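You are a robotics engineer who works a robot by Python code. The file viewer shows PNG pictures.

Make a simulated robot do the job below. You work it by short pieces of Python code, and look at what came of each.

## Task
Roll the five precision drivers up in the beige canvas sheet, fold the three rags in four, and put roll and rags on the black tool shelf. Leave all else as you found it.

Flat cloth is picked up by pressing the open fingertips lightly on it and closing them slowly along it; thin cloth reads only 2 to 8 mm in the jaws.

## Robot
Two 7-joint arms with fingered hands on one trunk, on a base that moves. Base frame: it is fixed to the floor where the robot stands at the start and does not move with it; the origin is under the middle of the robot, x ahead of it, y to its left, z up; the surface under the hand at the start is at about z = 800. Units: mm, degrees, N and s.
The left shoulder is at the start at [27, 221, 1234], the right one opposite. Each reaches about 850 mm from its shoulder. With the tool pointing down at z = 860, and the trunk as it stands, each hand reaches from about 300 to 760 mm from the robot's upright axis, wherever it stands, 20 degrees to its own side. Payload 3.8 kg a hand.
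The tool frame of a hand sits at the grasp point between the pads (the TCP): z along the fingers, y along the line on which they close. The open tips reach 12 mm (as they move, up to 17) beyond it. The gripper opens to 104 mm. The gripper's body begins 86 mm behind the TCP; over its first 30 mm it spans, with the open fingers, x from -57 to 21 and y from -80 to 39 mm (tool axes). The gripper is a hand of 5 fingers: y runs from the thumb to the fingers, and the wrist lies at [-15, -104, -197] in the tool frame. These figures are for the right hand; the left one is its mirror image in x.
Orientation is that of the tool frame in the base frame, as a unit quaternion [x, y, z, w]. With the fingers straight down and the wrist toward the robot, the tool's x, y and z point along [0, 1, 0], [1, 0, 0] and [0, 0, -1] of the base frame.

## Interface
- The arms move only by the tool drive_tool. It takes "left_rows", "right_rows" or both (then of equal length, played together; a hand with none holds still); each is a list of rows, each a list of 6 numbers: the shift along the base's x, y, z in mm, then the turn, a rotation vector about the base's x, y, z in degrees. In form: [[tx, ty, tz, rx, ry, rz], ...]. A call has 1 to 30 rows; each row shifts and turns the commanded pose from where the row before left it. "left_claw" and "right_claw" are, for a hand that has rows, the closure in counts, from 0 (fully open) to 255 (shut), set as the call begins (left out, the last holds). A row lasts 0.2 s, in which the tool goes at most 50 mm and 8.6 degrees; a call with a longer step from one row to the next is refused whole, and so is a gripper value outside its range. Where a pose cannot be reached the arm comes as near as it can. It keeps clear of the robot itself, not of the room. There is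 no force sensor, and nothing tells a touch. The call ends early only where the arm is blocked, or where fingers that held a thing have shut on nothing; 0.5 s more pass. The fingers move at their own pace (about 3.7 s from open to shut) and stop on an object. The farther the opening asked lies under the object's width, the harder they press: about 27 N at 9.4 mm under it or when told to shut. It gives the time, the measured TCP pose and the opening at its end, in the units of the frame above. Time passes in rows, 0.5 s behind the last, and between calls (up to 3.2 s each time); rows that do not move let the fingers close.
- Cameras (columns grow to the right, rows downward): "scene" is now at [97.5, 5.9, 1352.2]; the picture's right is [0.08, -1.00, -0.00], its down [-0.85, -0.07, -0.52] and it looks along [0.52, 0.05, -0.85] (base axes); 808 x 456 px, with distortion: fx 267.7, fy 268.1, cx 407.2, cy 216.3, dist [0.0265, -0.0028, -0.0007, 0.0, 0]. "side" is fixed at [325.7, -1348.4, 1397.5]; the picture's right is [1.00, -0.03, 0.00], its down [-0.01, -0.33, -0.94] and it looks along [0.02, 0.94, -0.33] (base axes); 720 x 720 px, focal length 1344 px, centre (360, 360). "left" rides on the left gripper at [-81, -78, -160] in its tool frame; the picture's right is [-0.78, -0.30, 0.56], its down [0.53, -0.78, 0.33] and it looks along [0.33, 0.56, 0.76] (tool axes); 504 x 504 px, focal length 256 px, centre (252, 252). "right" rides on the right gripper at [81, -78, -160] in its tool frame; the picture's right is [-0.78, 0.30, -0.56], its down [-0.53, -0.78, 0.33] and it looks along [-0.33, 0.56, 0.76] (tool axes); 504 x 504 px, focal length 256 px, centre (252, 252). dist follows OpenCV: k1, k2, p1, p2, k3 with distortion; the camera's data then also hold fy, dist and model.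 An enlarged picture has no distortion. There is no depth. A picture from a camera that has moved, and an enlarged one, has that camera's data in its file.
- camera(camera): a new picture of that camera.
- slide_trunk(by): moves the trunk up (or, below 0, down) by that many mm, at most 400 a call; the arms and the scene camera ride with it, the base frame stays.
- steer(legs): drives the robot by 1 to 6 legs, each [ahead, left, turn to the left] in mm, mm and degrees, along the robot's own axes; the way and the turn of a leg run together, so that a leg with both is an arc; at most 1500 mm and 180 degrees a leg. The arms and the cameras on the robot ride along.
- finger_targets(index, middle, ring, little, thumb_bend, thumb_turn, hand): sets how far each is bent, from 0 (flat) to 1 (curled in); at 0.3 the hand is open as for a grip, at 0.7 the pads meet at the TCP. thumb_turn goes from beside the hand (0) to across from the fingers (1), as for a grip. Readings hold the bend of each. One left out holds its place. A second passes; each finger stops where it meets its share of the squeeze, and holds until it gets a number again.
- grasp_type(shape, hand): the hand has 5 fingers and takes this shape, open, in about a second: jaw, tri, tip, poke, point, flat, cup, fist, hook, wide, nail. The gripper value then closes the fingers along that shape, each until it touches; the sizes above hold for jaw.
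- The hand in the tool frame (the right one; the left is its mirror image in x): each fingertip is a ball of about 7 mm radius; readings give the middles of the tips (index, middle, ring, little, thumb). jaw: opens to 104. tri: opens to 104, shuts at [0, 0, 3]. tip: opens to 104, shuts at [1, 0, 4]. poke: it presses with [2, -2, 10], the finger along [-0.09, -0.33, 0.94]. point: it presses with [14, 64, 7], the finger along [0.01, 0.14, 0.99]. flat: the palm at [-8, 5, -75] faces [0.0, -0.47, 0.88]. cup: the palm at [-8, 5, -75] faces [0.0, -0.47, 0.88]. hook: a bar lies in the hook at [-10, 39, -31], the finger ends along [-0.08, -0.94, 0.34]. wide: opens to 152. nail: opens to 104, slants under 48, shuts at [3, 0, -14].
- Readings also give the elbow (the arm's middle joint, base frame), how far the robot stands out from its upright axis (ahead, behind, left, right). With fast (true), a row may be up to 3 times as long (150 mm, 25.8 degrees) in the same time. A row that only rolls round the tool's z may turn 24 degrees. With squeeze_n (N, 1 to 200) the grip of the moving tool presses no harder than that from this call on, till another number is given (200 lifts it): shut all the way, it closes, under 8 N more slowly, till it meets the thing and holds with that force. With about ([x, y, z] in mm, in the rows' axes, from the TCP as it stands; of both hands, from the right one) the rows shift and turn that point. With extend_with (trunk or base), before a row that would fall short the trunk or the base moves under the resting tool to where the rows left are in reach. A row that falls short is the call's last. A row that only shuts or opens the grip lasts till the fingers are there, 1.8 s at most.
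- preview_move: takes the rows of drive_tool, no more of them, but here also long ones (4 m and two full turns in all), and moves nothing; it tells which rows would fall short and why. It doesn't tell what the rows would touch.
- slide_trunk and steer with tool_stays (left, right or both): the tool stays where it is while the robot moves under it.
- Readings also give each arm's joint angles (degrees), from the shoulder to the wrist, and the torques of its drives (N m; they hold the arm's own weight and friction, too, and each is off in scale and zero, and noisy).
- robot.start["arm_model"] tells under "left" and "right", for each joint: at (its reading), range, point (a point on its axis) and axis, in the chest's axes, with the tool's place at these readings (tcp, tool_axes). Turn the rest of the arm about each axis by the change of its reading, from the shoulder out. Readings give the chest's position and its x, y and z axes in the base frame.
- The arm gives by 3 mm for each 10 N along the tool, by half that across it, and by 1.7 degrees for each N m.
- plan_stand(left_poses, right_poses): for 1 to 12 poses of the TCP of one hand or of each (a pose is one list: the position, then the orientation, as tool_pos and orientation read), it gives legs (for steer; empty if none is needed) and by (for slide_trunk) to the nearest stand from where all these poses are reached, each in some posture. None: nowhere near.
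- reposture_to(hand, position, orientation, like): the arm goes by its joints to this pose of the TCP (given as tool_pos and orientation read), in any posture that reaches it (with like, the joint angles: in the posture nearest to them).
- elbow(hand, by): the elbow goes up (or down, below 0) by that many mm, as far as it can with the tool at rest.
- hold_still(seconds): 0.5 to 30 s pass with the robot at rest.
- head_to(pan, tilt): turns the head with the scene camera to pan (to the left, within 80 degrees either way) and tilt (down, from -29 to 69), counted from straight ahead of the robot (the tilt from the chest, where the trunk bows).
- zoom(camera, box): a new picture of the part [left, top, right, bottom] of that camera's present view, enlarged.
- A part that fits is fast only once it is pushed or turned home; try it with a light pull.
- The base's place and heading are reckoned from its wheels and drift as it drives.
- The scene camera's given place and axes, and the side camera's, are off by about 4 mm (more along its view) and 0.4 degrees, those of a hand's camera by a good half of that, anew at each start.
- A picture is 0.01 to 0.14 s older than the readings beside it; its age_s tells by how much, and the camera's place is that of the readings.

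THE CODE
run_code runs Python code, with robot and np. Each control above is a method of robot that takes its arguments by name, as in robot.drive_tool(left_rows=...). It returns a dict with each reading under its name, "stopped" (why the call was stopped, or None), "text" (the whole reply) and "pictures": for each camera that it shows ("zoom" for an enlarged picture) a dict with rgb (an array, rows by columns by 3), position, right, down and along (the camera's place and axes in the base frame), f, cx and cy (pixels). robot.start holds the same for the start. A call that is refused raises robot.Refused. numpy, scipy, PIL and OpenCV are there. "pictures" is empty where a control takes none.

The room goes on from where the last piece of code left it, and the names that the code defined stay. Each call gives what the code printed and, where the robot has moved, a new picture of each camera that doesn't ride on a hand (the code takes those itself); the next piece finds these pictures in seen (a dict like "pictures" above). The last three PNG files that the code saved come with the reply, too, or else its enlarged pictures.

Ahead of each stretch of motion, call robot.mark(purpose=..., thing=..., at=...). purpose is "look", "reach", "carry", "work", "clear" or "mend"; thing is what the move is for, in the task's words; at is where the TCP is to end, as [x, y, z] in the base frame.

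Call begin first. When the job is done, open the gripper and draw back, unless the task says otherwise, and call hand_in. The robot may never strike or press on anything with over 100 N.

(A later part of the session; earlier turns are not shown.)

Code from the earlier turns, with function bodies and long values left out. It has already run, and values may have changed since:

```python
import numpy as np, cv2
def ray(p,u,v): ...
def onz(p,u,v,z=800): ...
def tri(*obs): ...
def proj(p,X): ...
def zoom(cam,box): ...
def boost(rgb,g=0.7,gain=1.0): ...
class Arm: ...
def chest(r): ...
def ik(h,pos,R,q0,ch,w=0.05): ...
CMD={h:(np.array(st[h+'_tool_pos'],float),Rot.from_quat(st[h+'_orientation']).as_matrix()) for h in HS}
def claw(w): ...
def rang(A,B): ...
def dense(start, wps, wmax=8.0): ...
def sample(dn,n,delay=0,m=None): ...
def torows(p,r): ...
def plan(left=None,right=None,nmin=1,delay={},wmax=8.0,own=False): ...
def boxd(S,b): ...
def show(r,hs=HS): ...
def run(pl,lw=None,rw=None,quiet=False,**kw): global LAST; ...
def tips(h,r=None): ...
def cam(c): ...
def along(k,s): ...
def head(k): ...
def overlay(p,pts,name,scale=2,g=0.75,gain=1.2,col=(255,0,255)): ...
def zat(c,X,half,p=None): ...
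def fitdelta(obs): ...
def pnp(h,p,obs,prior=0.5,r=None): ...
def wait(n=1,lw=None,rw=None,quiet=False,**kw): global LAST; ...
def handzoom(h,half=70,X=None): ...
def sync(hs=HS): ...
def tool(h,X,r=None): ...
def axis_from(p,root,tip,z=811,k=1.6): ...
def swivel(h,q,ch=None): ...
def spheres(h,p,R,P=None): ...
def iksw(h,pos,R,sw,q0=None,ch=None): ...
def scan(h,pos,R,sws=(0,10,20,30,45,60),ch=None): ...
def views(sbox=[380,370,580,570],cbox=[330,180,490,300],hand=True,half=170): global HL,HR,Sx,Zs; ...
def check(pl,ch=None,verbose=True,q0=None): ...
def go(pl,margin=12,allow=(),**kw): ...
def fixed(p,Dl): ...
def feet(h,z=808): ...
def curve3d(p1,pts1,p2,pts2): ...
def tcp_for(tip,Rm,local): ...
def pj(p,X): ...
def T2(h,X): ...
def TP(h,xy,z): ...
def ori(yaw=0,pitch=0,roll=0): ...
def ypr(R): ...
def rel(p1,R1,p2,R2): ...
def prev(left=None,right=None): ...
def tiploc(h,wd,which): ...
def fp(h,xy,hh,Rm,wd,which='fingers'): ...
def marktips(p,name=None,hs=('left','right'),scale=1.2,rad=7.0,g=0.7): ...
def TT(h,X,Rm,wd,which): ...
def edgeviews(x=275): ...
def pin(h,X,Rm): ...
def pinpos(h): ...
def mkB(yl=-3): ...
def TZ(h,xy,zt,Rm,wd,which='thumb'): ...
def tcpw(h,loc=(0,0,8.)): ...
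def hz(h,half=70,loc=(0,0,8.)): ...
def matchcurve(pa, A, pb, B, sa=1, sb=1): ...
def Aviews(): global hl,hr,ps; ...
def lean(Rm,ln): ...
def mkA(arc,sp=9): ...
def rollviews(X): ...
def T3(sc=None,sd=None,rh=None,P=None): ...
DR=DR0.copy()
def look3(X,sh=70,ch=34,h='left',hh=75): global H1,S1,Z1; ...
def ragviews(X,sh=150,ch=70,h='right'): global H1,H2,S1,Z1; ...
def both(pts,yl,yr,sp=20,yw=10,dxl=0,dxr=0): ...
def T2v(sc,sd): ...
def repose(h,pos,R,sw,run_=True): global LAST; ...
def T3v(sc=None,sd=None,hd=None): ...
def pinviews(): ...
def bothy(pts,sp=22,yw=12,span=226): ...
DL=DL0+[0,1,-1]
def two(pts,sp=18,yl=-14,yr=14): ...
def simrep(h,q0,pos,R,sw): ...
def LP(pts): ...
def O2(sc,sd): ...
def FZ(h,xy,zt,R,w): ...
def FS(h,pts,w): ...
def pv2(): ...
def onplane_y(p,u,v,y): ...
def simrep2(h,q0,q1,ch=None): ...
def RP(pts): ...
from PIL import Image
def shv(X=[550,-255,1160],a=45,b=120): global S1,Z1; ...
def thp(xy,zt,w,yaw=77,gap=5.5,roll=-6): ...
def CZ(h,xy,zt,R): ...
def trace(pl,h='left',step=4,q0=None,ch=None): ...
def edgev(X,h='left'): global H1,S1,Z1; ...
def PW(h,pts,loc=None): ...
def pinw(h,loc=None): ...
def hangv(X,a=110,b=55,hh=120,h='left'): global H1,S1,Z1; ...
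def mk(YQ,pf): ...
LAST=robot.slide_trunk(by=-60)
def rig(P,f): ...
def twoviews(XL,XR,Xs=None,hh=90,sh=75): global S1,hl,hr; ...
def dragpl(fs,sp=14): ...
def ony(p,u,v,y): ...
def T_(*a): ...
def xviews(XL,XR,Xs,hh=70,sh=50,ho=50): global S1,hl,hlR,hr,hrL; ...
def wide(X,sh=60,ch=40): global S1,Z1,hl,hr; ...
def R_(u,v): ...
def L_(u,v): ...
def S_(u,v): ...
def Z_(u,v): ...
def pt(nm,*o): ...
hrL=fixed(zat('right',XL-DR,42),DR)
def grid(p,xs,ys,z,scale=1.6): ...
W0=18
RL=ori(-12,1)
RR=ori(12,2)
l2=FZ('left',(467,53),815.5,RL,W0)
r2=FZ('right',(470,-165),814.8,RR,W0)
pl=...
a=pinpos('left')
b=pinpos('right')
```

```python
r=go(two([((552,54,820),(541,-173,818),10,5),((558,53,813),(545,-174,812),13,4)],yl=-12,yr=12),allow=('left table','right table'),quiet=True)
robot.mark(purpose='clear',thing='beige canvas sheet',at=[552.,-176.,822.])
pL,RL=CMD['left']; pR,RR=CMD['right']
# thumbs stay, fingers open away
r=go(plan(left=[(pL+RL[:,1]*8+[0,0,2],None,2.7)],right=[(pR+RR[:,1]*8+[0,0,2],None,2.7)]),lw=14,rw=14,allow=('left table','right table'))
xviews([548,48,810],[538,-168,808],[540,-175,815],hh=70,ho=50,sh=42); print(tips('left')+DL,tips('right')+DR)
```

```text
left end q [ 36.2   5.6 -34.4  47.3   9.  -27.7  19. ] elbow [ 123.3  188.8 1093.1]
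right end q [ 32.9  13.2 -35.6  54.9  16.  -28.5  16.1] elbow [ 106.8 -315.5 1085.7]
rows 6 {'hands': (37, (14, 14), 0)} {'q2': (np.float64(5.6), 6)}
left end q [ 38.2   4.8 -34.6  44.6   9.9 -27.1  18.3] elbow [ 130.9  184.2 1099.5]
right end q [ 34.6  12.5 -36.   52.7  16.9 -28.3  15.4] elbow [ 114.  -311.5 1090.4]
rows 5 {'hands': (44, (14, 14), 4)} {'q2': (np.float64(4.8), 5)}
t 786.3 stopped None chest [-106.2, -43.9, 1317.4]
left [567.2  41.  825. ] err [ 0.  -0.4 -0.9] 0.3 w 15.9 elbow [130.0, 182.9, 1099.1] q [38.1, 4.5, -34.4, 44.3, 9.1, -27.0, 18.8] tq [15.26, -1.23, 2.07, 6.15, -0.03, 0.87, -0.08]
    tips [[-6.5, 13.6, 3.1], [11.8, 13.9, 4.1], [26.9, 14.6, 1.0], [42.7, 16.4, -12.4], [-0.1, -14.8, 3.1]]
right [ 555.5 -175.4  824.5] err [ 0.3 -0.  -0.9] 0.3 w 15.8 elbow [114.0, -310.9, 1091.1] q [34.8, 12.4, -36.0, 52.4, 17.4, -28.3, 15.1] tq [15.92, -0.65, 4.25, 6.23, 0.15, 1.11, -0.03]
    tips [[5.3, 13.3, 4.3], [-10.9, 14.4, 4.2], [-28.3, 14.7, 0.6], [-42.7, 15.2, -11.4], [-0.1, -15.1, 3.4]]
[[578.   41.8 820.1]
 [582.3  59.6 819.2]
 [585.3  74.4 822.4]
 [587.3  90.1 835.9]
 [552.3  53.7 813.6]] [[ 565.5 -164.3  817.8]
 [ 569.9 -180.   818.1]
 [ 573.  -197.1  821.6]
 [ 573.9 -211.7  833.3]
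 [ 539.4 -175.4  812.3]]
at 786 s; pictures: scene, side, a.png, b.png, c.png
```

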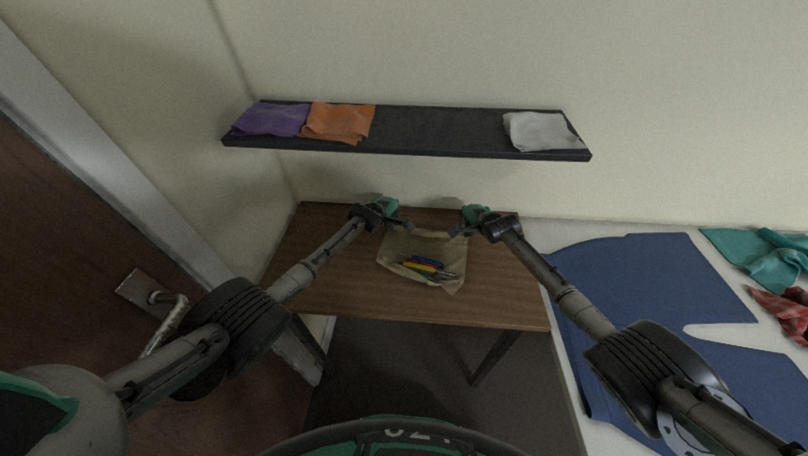

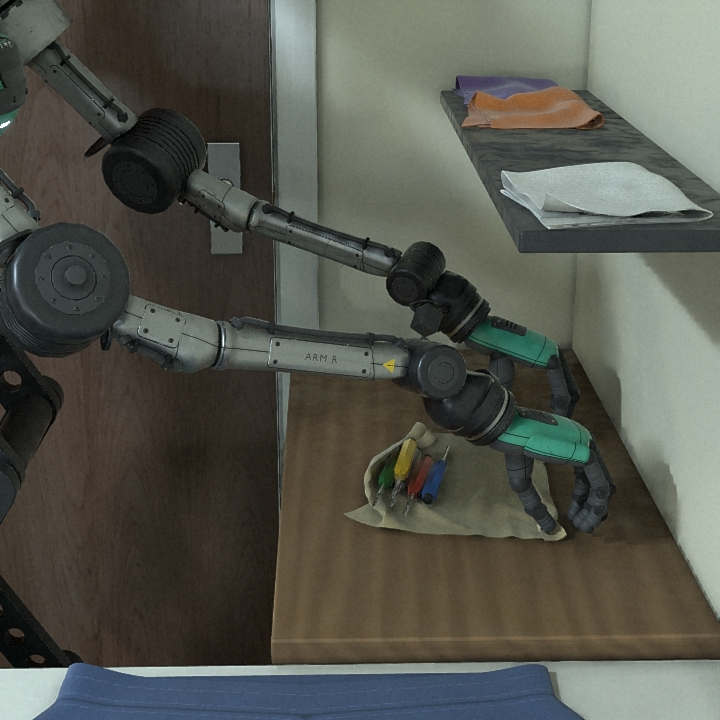

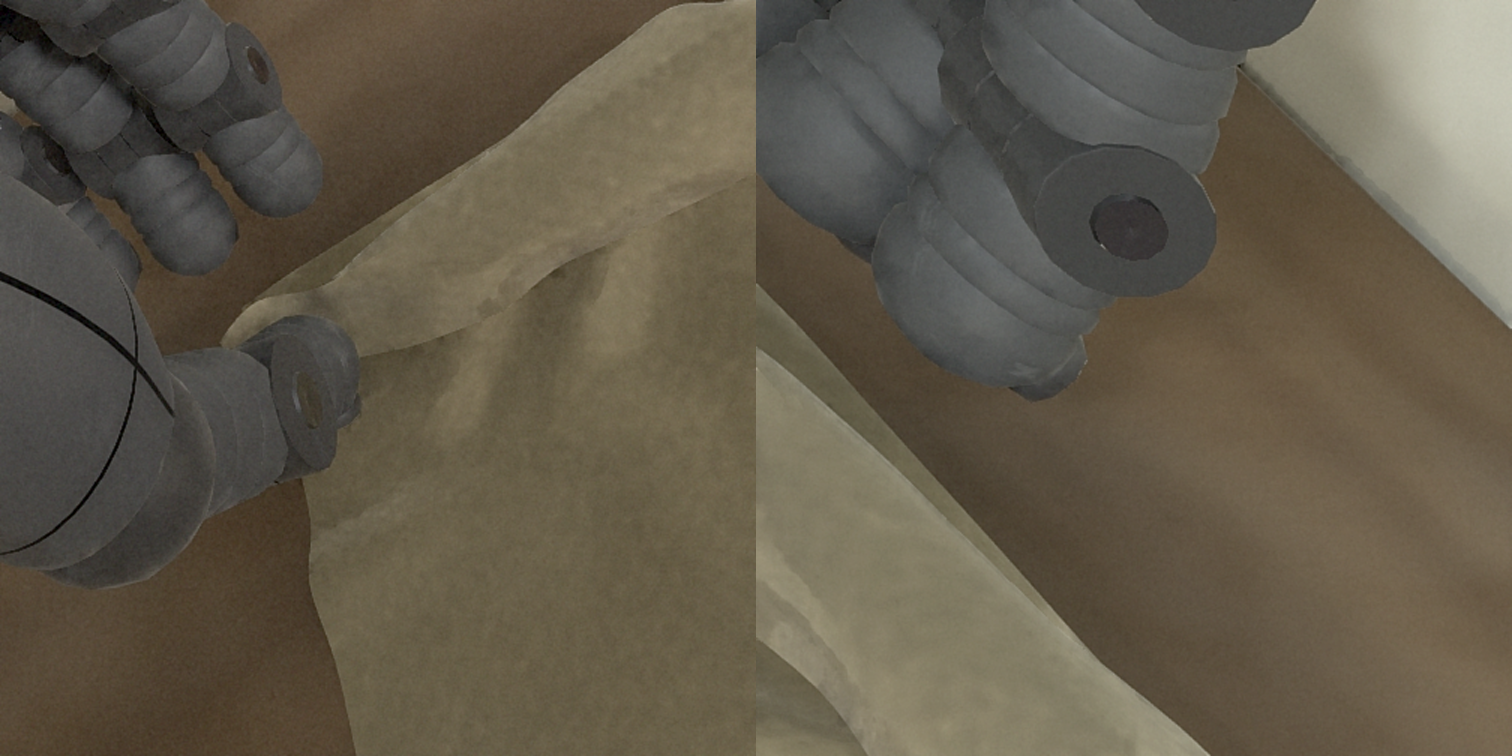

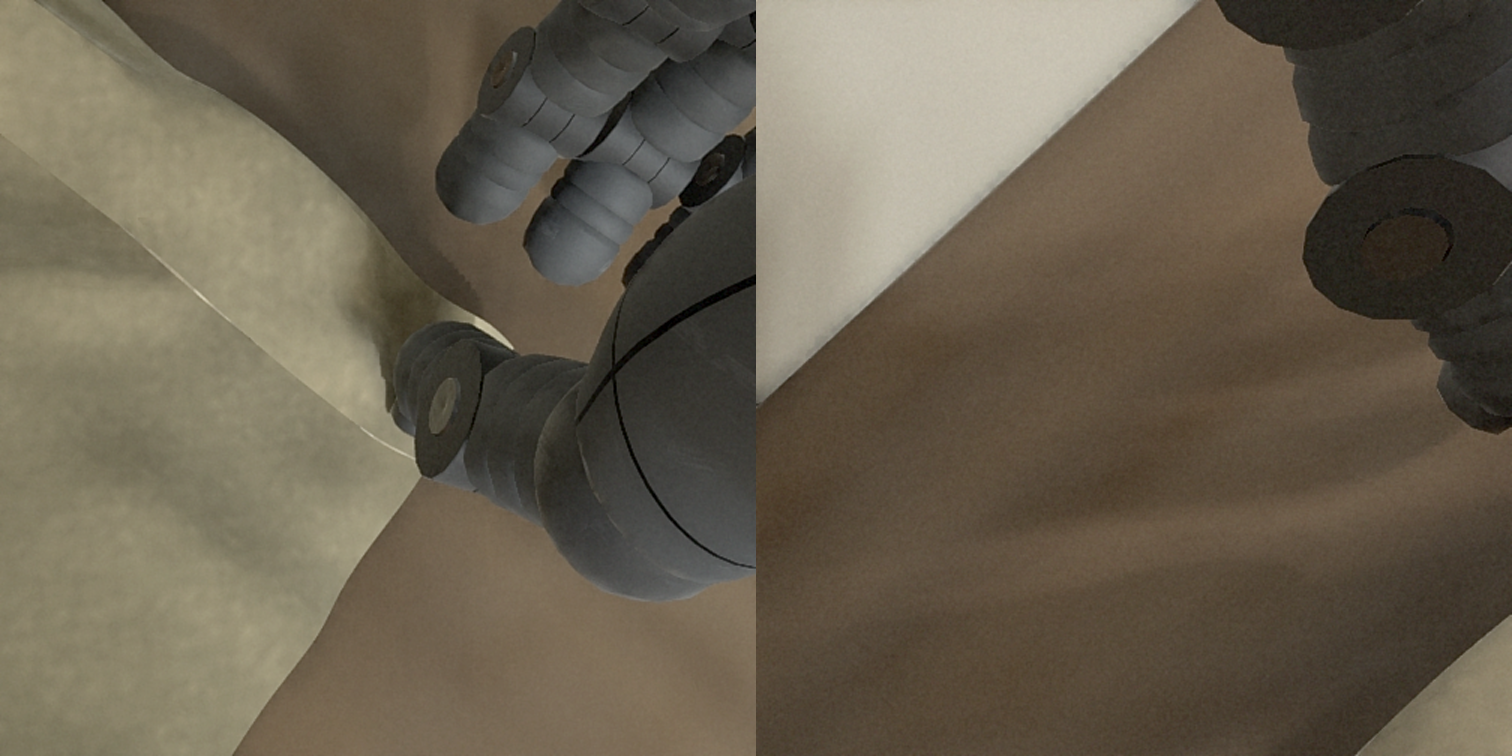

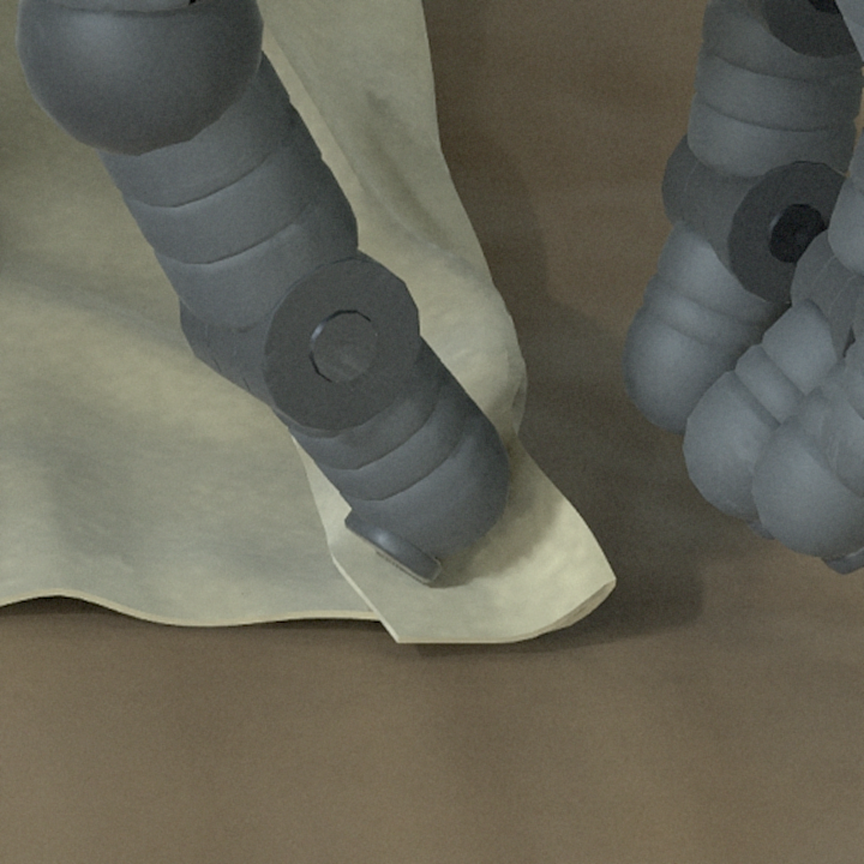

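```python
L=[];R=[]
for dx,p in [(12,17),(24,21),(34,24)]:
    RL=ori(-12,p); RR=ori(12,p)
    L.append((TZ('left',(552.3+dx,53),816.0-dx*0.04,RL,14),RL,5)); R.append((TZ('right',(539.4+dx,-174),816.0-dx*0.04,RR,14),RR,5))
robot.mark(purpose='work',thing='beige canvas sheet',at=[float(x) for x in R[-1][0]])
r=go(plan(left=L,right=R),allow=('left table','right table'))
wide([500,-55,810],sh=75,ch=50); print(tips('left')[4]+DL,tips('right')[4]+DR)
```

```text
left end q [ 43.   -1.8 -26.8  25.7  -2.9  -5.6  21.8] elbow [ 149.2  154.1 1118.8]
right end q [ 37.4   7.8 -33.5  39.2  11.8  -9.4  15.8] elbow [ 126.7 -288.9 1097.6]
rows 8 {'hands': (44, (14, 14), 0), 'left back': (27, 2, 8), 'right back': (38, 2, 8)} {'q2': (np.float64(-1.8), 8)}
t 788.6 stopped None chest [-107.0, -43.9, 1317.5]
left [599.8  39.1 823.3] err [-0.4 -1.3 -0. ] 0.1 w 14.5 elbow [150.0, 152.1, 1121.1] q [43.4, -2.2, -26.8, 24.8, -4.9, -5.3, 23.8] tq [14.36, -0.86, 0.75, 5.54, 0.0, 0.46, -0.1]
    tips [[-6.5, 13.6, 3.1], [11.8, 13.9, 4.1], [26.9, 14.6, 1.0], [42.7, 16.4, -12.4], [-0.8, -13.7, 2.9]]
right [ 587.5 -173.1  823.4] err [-0.8  1.3  0.1] 0.1 w 13.3 elbow [126.0, -287.8, 1097.0] q [37.2, 7.7, -33.3, 39.3, 11.4, -9.3, 15.9] tq [14.55, 0.17, 3.41, 5.51, -0.02, 0.64, 0.03]
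    tips [[5.3, 13.3, 4.3], [-10.9, 14.4, 4.2], [-28.3, 14.7, 0.6], [-42.7, 15.2, -11.4], [0.7, -14.3, 2.8]]
[587.   50.7 810.1] [ 573.2 -171.9  809.5]
at 789 s; pictures: scene, side, a.png, b.png, c.png
```

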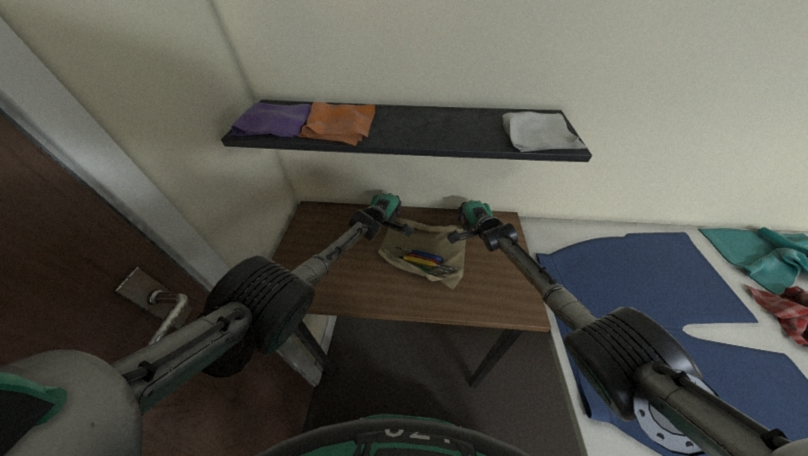

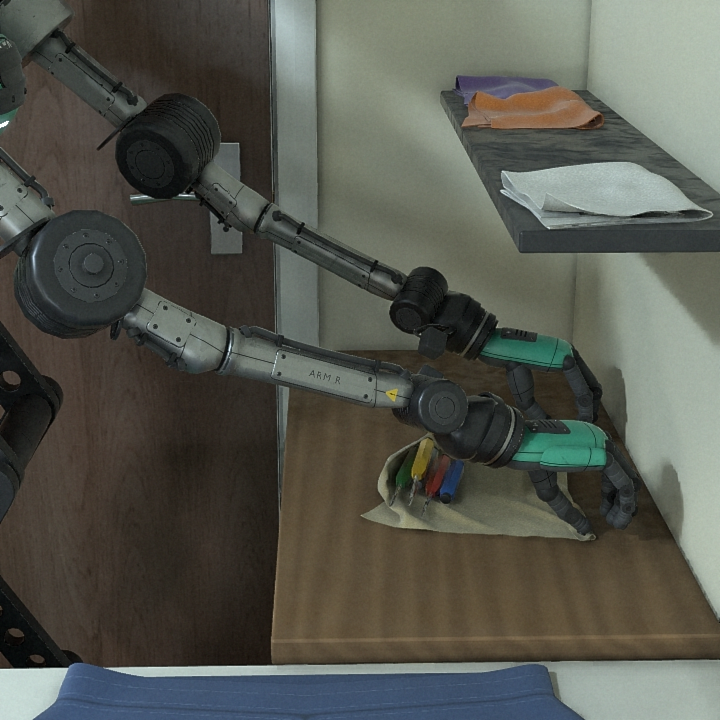

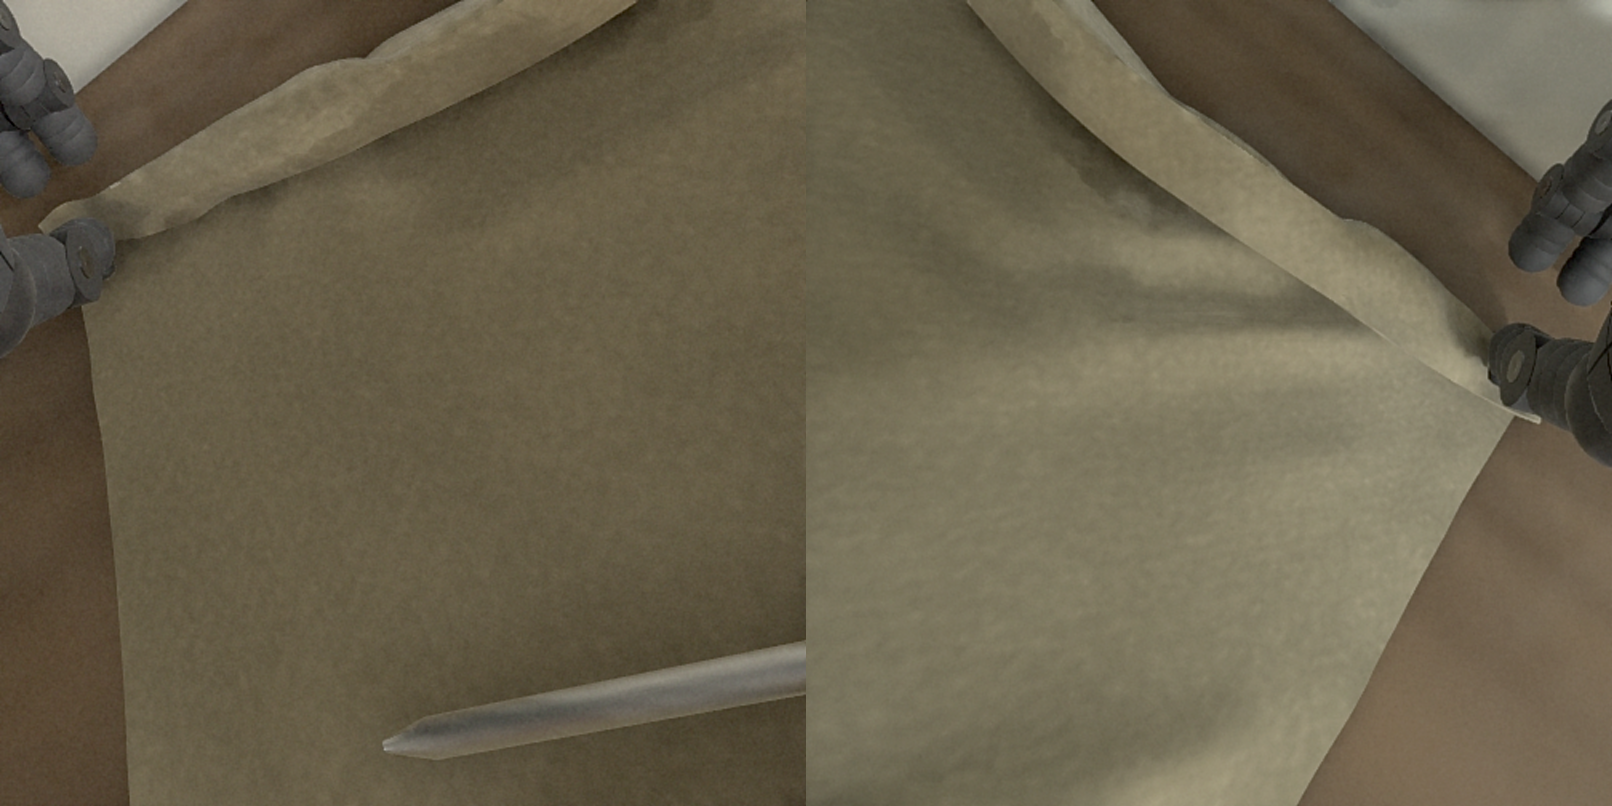

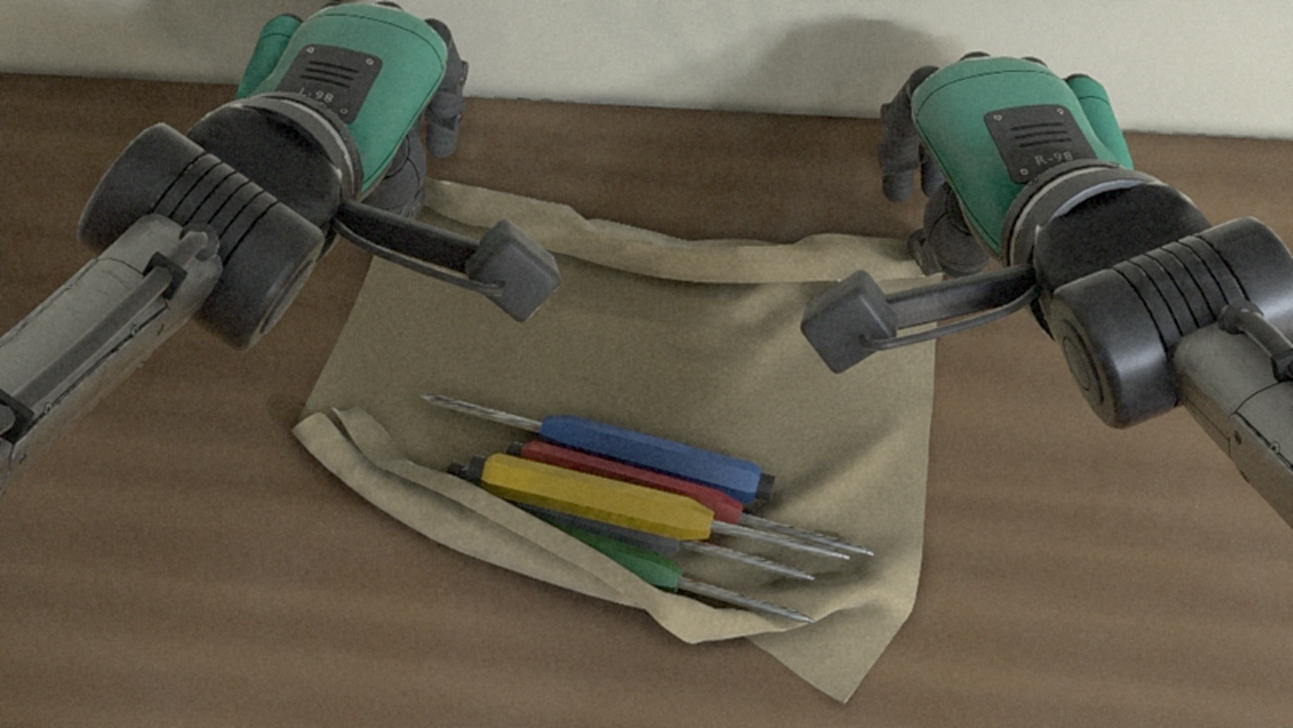

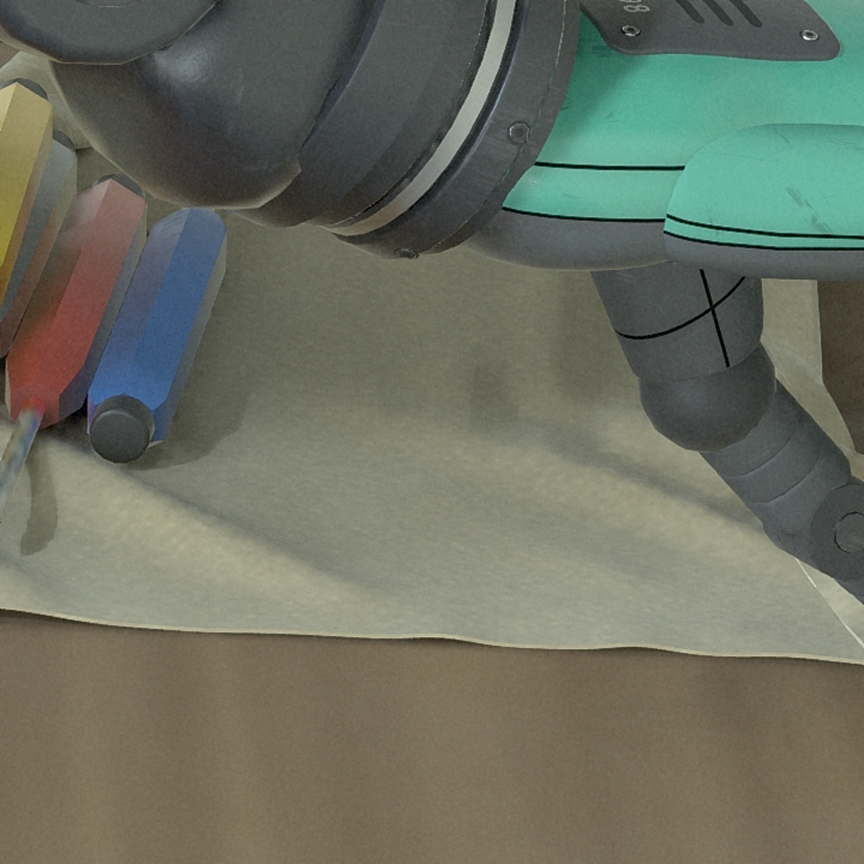

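```python
pL,RL=CMD['left']; pR,RR=CMD['right']
l2=pin('left',[462,66,856],ori(-12,12)); r2=pin('right',[385,-140,850],ori(12,10))
robot.mark(purpose='reach',thing='beige canvas sheet',at=[float(x) for x in r2])
pl=plan(left=[(pL+[-3,0,22],None,11),(l2+[50,-3,14],ori(-12,18),24),(l2,ori(-12,12),20)],right=[(pR+[-3,0,22],None,11),(r2+[90,-25,20],ori(13,17),30),(r2,ori(14,10),25)])
r=go(pl,lw=20,rw=30,allow=('left table','right table'))
XL=np.array([452,66,812.]); XR=np.array([378,-132,804.])
hl=fixed(zat('left',XL-DL,52),DL); hr=fixed(zat('right',XR-DR,65),DR)
Image.fromarray(np.hstack([grid(hl,range(400,501,20),range(0,121,20),812),grid(hr,range(320,441,20),range(-180,-59,20),801)])).save('a.png')
Z1=zat('scene',[430,-30,810],42); marktips(Z1,'b.png',hs=(),scale=1.6)
S1=zat('side',XL,26); marktips(S1,'c.png',hs=())
```

```text
left end q [ 16.2  17.3 -31.1  87.5   4.8 -45.9  23.7] elbow [  33.1  249.  1050.8]
right end q [  4.6  22.  -30.8 102.    2.7 -49.6  25.1] elbow [ -23.6 -360.5 1043.1]
rows 11 {'hands': (53, (14, 14), 2), 'left back': (27, 2, 1), 'right back': (39, 2, 1), 'left lever': (32, 16, 11)} {'q2': (np.float64(-1.9), 0)}
t 791.3 stopped None chest [-106.2, -43.8, 1317.0]
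left [462.9  55.5 863.4] err [-0.7 -0.5 -1.7] 0.3 w 19.6 elbow [37.0, 257.0, 1054.0] q [17.2, 19.1, -33.7, 87.7, 4.5, -45.6, 26.8] tq [11.34, 1.0, 3.41, 6.42, -0.17, 0.76, -0.07]
    tips [[-6.8, 17.1, 3.4], [10.7, 17.1, 4.1], [27.7, 18.0, 0.8], [43.2, 18.5, -12.3], [0.2, -18.2, 3.0]]
right [ 387.5 -142.4  859.1] err [-0.3  0.5 -0.5] 0.3 w 31.6 elbow [-24.0, -361.1, 1042.9] q [4.5, 22.2, -31.1, 102.3, 2.0, -49.4, 25.9] tq [9.35, 0.25, 4.08, 6.89, -0.08, 0.99, 0.04]
    tips [[5.8, 22.5, 3.7], [-11.5, 21.6, 3.6], [-28.4, 22.4, -0.7], [-42.8, 24.8, -11.7], [-0.1, -23.0, 3.3]]
at 791 s; pictures: scene, side, a.png, b.png, c.png
```

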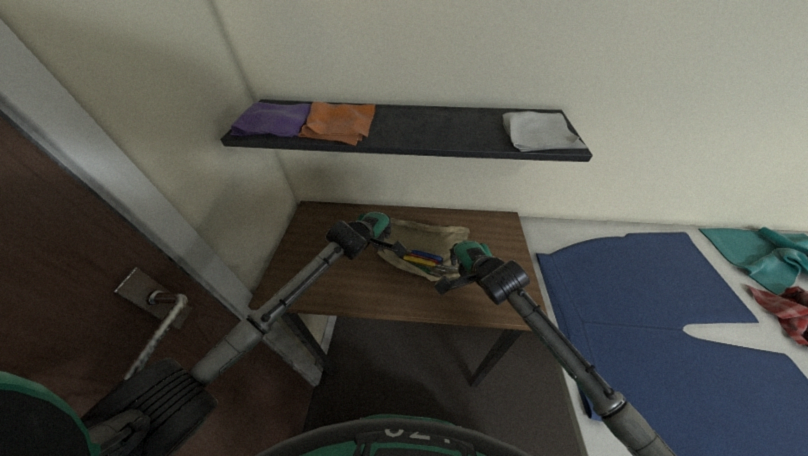

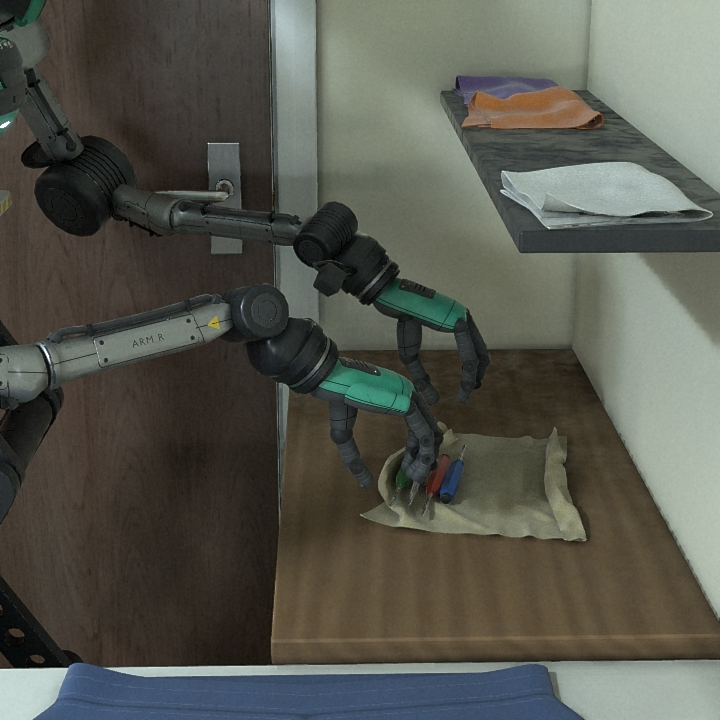

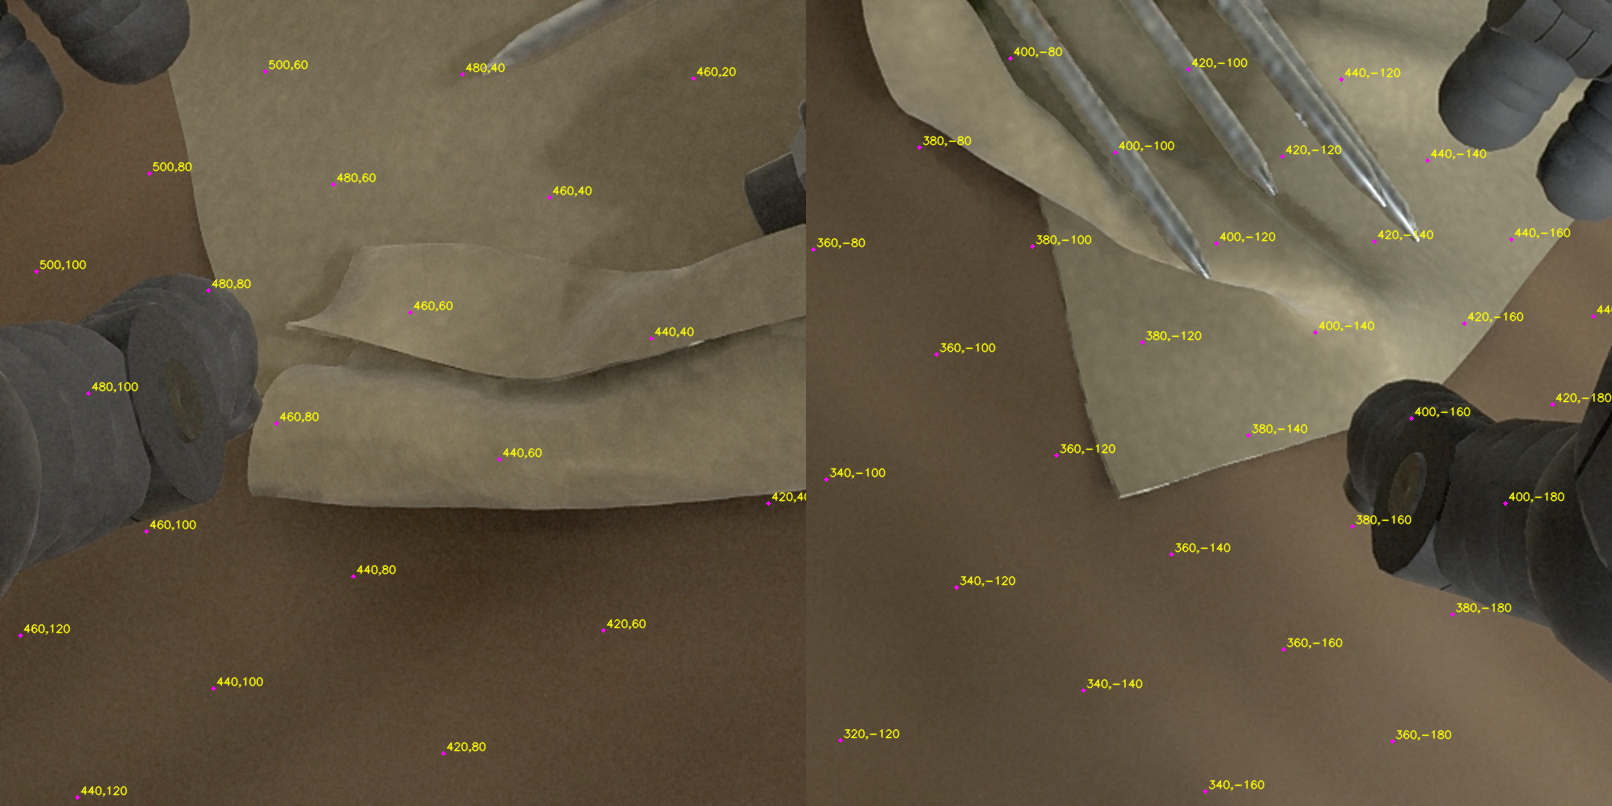

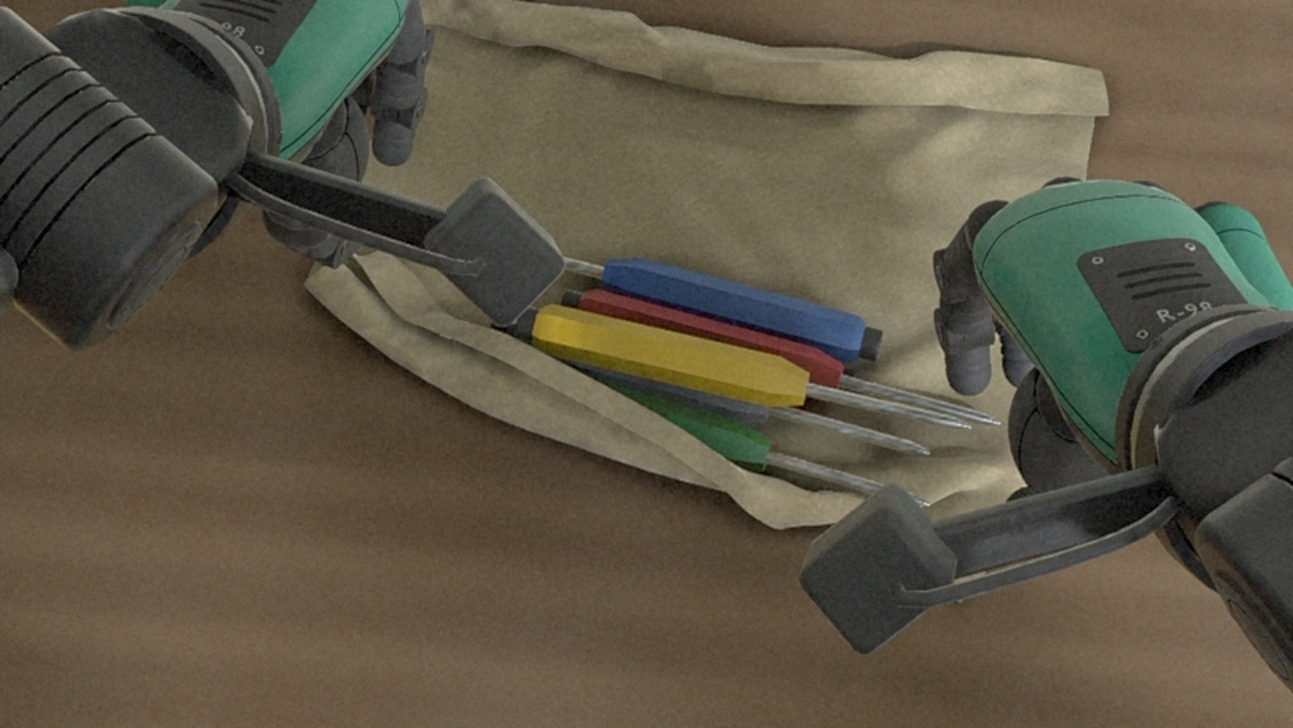

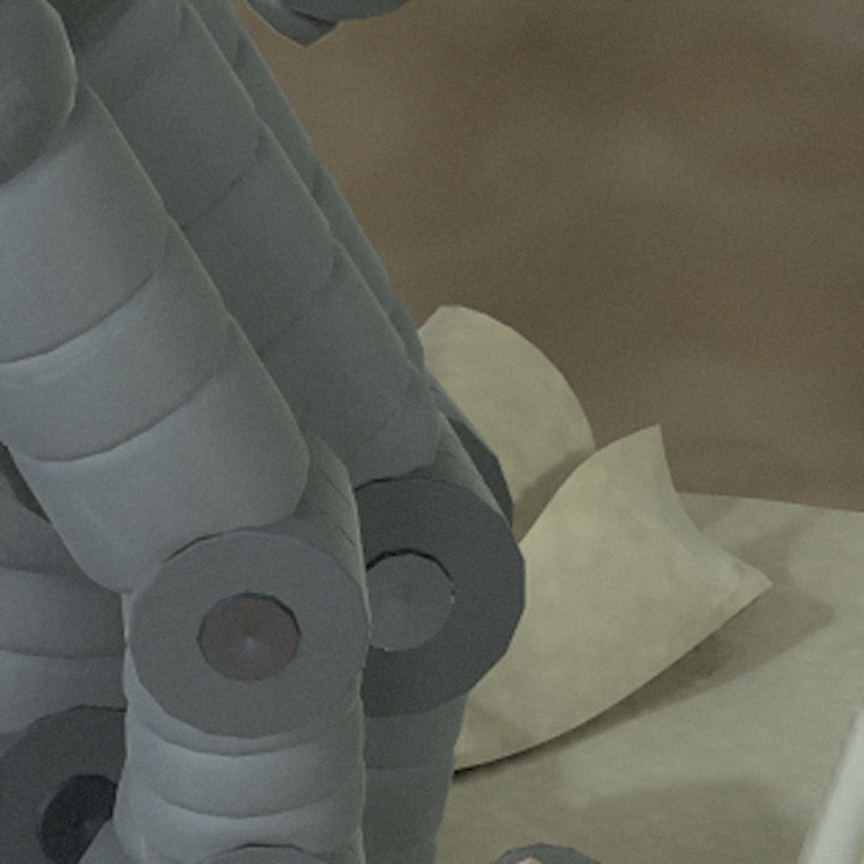

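```python
pt('L corner',L_(287,325),S_(660,427))
pt('V end',L_(355,247),S_(771,584))
pt('curl top',L_(255,440),S_(450,307))
pt('edge mid',L_(540,379),Z_(415,322))
pt('edge mid2',L_(697,343),Z_(470,347))
print('R corner',onz(hr,(1120-806)/1.6,497/1.6,803))
for yaw in (-20,-30,-40):
    R=ori(yaw,22); pl=plan(left=[(pin('left',[460,60,815],R),R,10)]); check(pl)
```

```text
L corner [469.3  73.7 809.9] [1.1, 1.1]
V end [476.5  63.8 802.4] [1.5, 1.5]
curl top [455.6  80.9 816.2] [1.5, 1.5]
edge mid [438.   48.2 818. ] [3.1, 3.1]
edge mid2 [439.2  33.2 803.1] [4.8, 4.8]
R corner [ 360.4 -129.5  803. ]
left end q [ 14.1  21.3 -36.   80.3   4.5 -22.6  24. ] elbow [  21.5  266.8 1051.2]
rows 6 {'hands': (54, (14, 14), 1), 'left lever': (20, 16, 6)} {'q2': (np.float64(19.2), 0)}
left end q [ 23.2  30.1 -49.2  77.4  26.7 -15.4  12.7] elbow [  52.7  304.  1080.1]
rows 6 {'hands': (55, (14, 14), 0), 'left lever': (-5, 16, 6), 'left leftwall': (25, 16, 6)} {'q2': (np.float64(19.2), 0)}
left end q [ 44.2  37.7 -80.6  72.6  56.4  -2.2   2.6] elbow [ 109.   332.3 1139.3]
rows 6 {'hands': (55, (14, 14), 0), 'left lever': (-3, 16, 4), 'left leftwall': (-3, 16, 6)} {'q2': (np.float64(19.2), 0)}
at 791 s; pictures: none, as the robot has not moved
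```

```python
RL=ori(-11,22); W0=20
l2=TZ('left',(443,61),816.0,RL,W0)
robot.mark(purpose='reach',thing='beige canvas sheet',at=[float(x) for x in l2])
pl=plan(left=[(l2+[0,0,18],ori(-11,19),8),(l2,RL,5)])
r=go(pl,lw=W0,allow=('left table',))
def lviews(X,hh=52,sh=26):
    global hl,S1,hrL
    hl=fixed(zat('left',np.array(X)-DL,hh),DL); hrL=fixed(zat('right',np.array(X)-DR,34),DR)
    Image.fromarray(np.hstack([marktips(hl,hs=(),scale=1.6),marktips(hrL,hs=(),scale=1.6)])).save('a.png')
    S1=zat('side',X,sh); marktips(S1,'c.png',hs=())
lviews([455,58,814]); print(tips('left')+DL)
```

```text
left end q [  9.6  13.8 -29.8  81.8 -12.9 -28.2  34.5] elbow [   3.4  232.3 1036.9]
rows 8 {'hands': (44, (14, 14), 3), 'left lever': (25, 16, 1)} {'q2': (np.float64(13.8), 8)}
t 793.3 stopped None chest [-106.5, -43.8, 1317.1]
left [459.   47.  824.5] err [-0.9 -1.  -0.9] 0.4 w 19.5 elbow [4.1, 232.0, 1037.2] q [9.8, 13.7, -30.1, 81.7, -13.2, -28.6, 34.9] tq [8.58, 0.22, 2.0, 6.35, -0.23, 0.66, -0.05]
    tips [[-6.8, 17.1, 3.4], [10.7, 17.1, 4.1], [27.7, 18.0, 0.8], [43.2, 18.5, -12.3], [0.2, -18.2, 3.0]]
[[473.   47.1 822.6]
 [476.6  64.2 822. ]
 [479.5  80.9 825.5]
 [478.1  96.9 837.9]
 [442.   60.2 810. ]]
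at 793 s; pictures: scene, side, a.png, c.png
```

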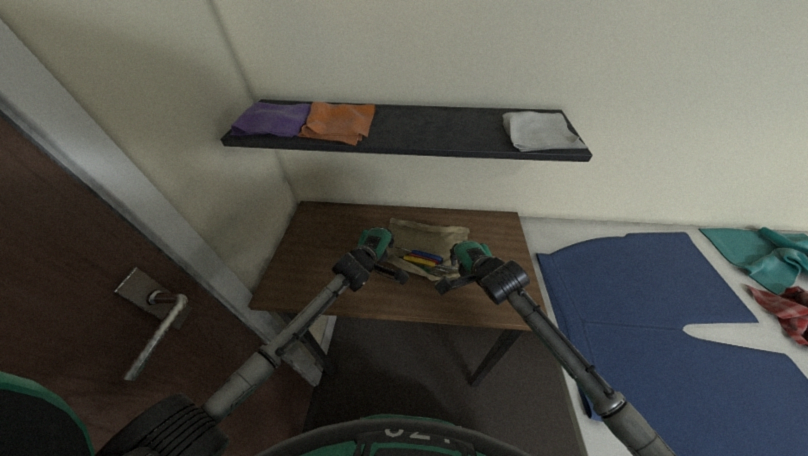

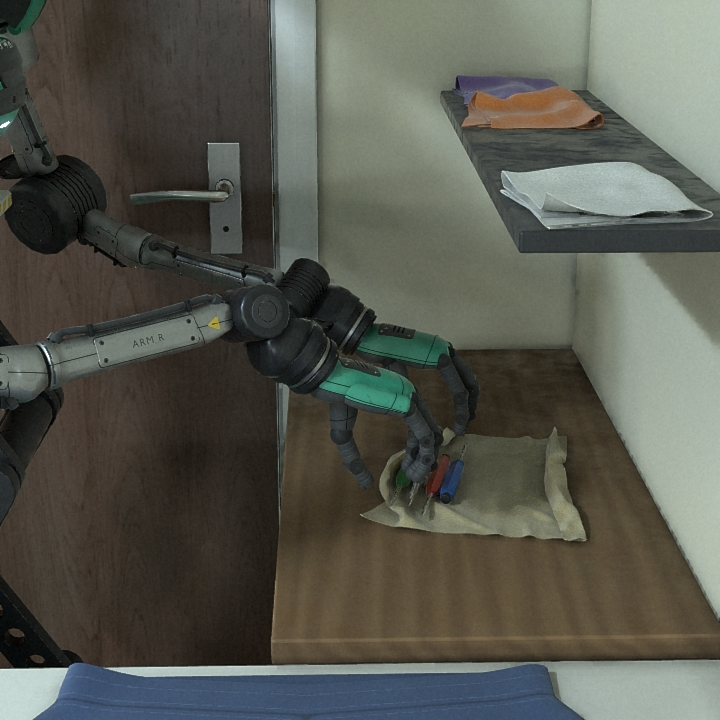

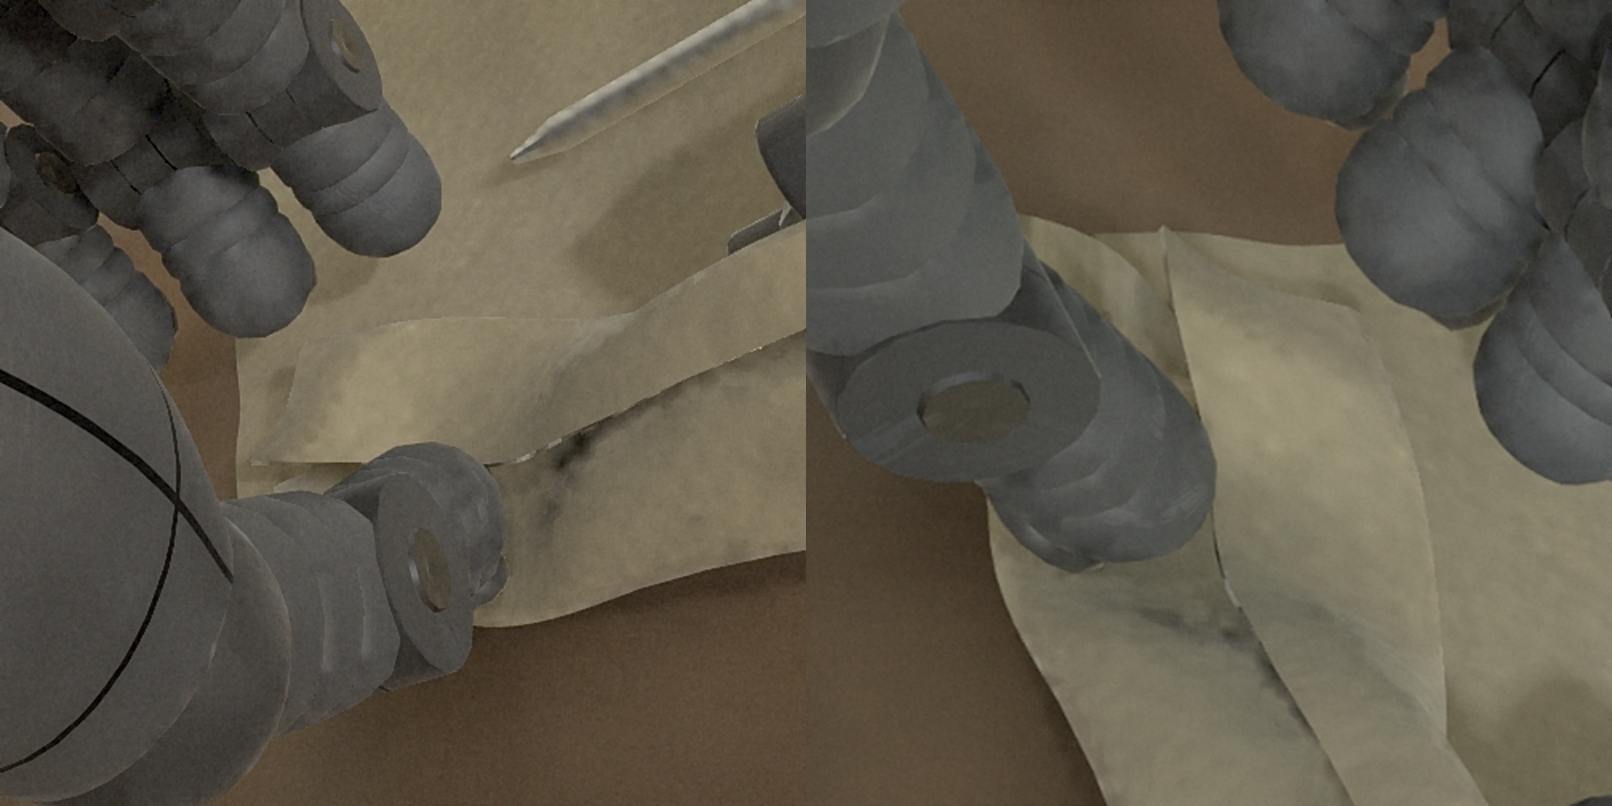

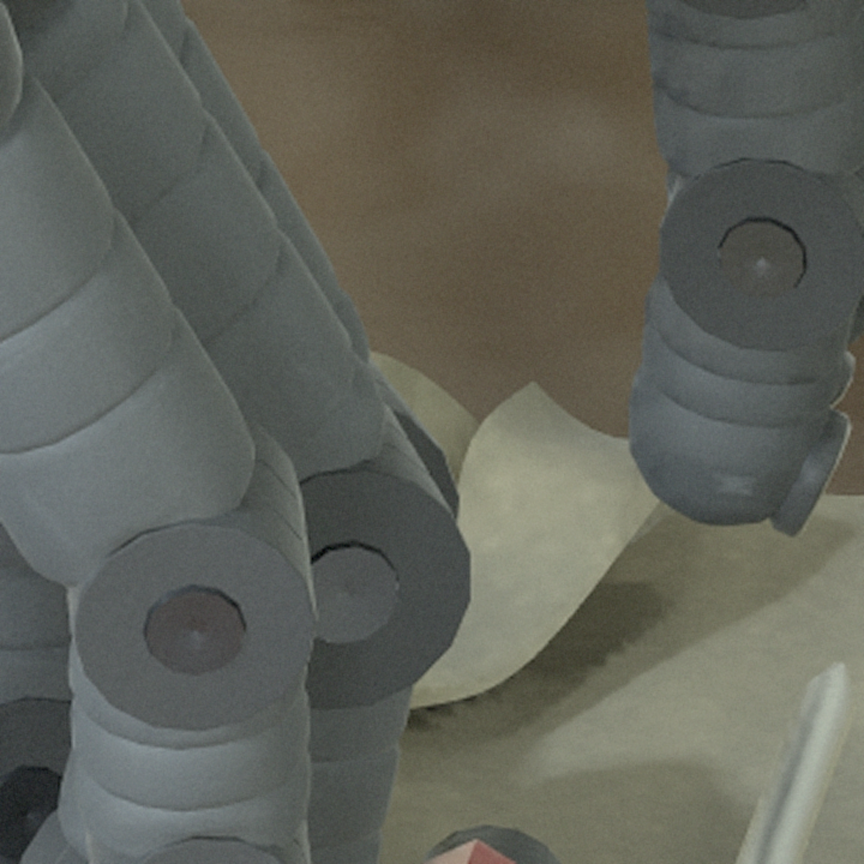

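```python
L=[]
for w,p,dx in [(13,19,1.5),(6,17,3),(0,16,4.5)]:
    RL=ori(-11,p); L.append((TZ('left',(443+dx,60.5),815.0,RL,w),RL,1.9))
r=go(plan(left=L),lw=0,squeeze_n=15,allow=('left table',),quiet=True)
if LAST['left_grip_width']>4: wait(1,lw=0,squeeze_n=15)
print(LAST['left_fingertips'])
a=pinpos('left'); print(a)
robot.mark(purpose='work',thing='beige canvas sheet',at=[430.,52.,842.])
r=go(LP([(a+[-2,0,10],-11,16,5),(a+[-20,3,22],-10,17,7)]),allow=('left table',))
lviews([440,58,820],hh=80,sh=40)
```

```text
left end q [ 13.   15.5 -32.8  81.4  -5.4 -34.9  31.8] elbow [  18.4  239.8 1042.8]
rows 5 {'hands': (53, (14, 14), 5), 'left lever': (44, 16, 5)} {'q2': (np.float64(13.9), 0)}
[[-6.3, 3.1, 3.9], [11.0, 0.9, 5.5], [26.9, 0.4, 0.4], [43.1, 1.9, -12.3], [0.4, -5.4, 5.0]]
[454.5  59.1 810.8]
left end q [  8.2  17.4 -31.3  90.5  -7.5 -38.7  33.2] elbow [  -4.5  249.7 1039.3]
rows 7 {'hands': (35, (14, 14), 7), 'left lever': (41, 16, 3)} {'q2': (np.float64(15.5), 0)}
t 796.5 stopped None chest [-106.5, -43.8, 1317.5]
left [435.7  52.  840.5] err [-0.1 -0.2 -1.4] 0.3 w 0.0 elbow [-3.0, 251.1, 1040.0] q [8.5, 17.7, -32.1, 90.3, -8.5, -38.8, 34.4] tq [8.51, 0.31, 2.88, 7.47, -0.18, 0.69, -0.07]
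    tips [[-2.3, 5.2, 4.0], [10.3, 0.0, 4.2], [26.9, 0.4, 0.4], [43.1, 1.9, -12.3], [0.8, -2.6, 2.6]]
at 797 s; pictures: scene, side, a.png, c.png
```

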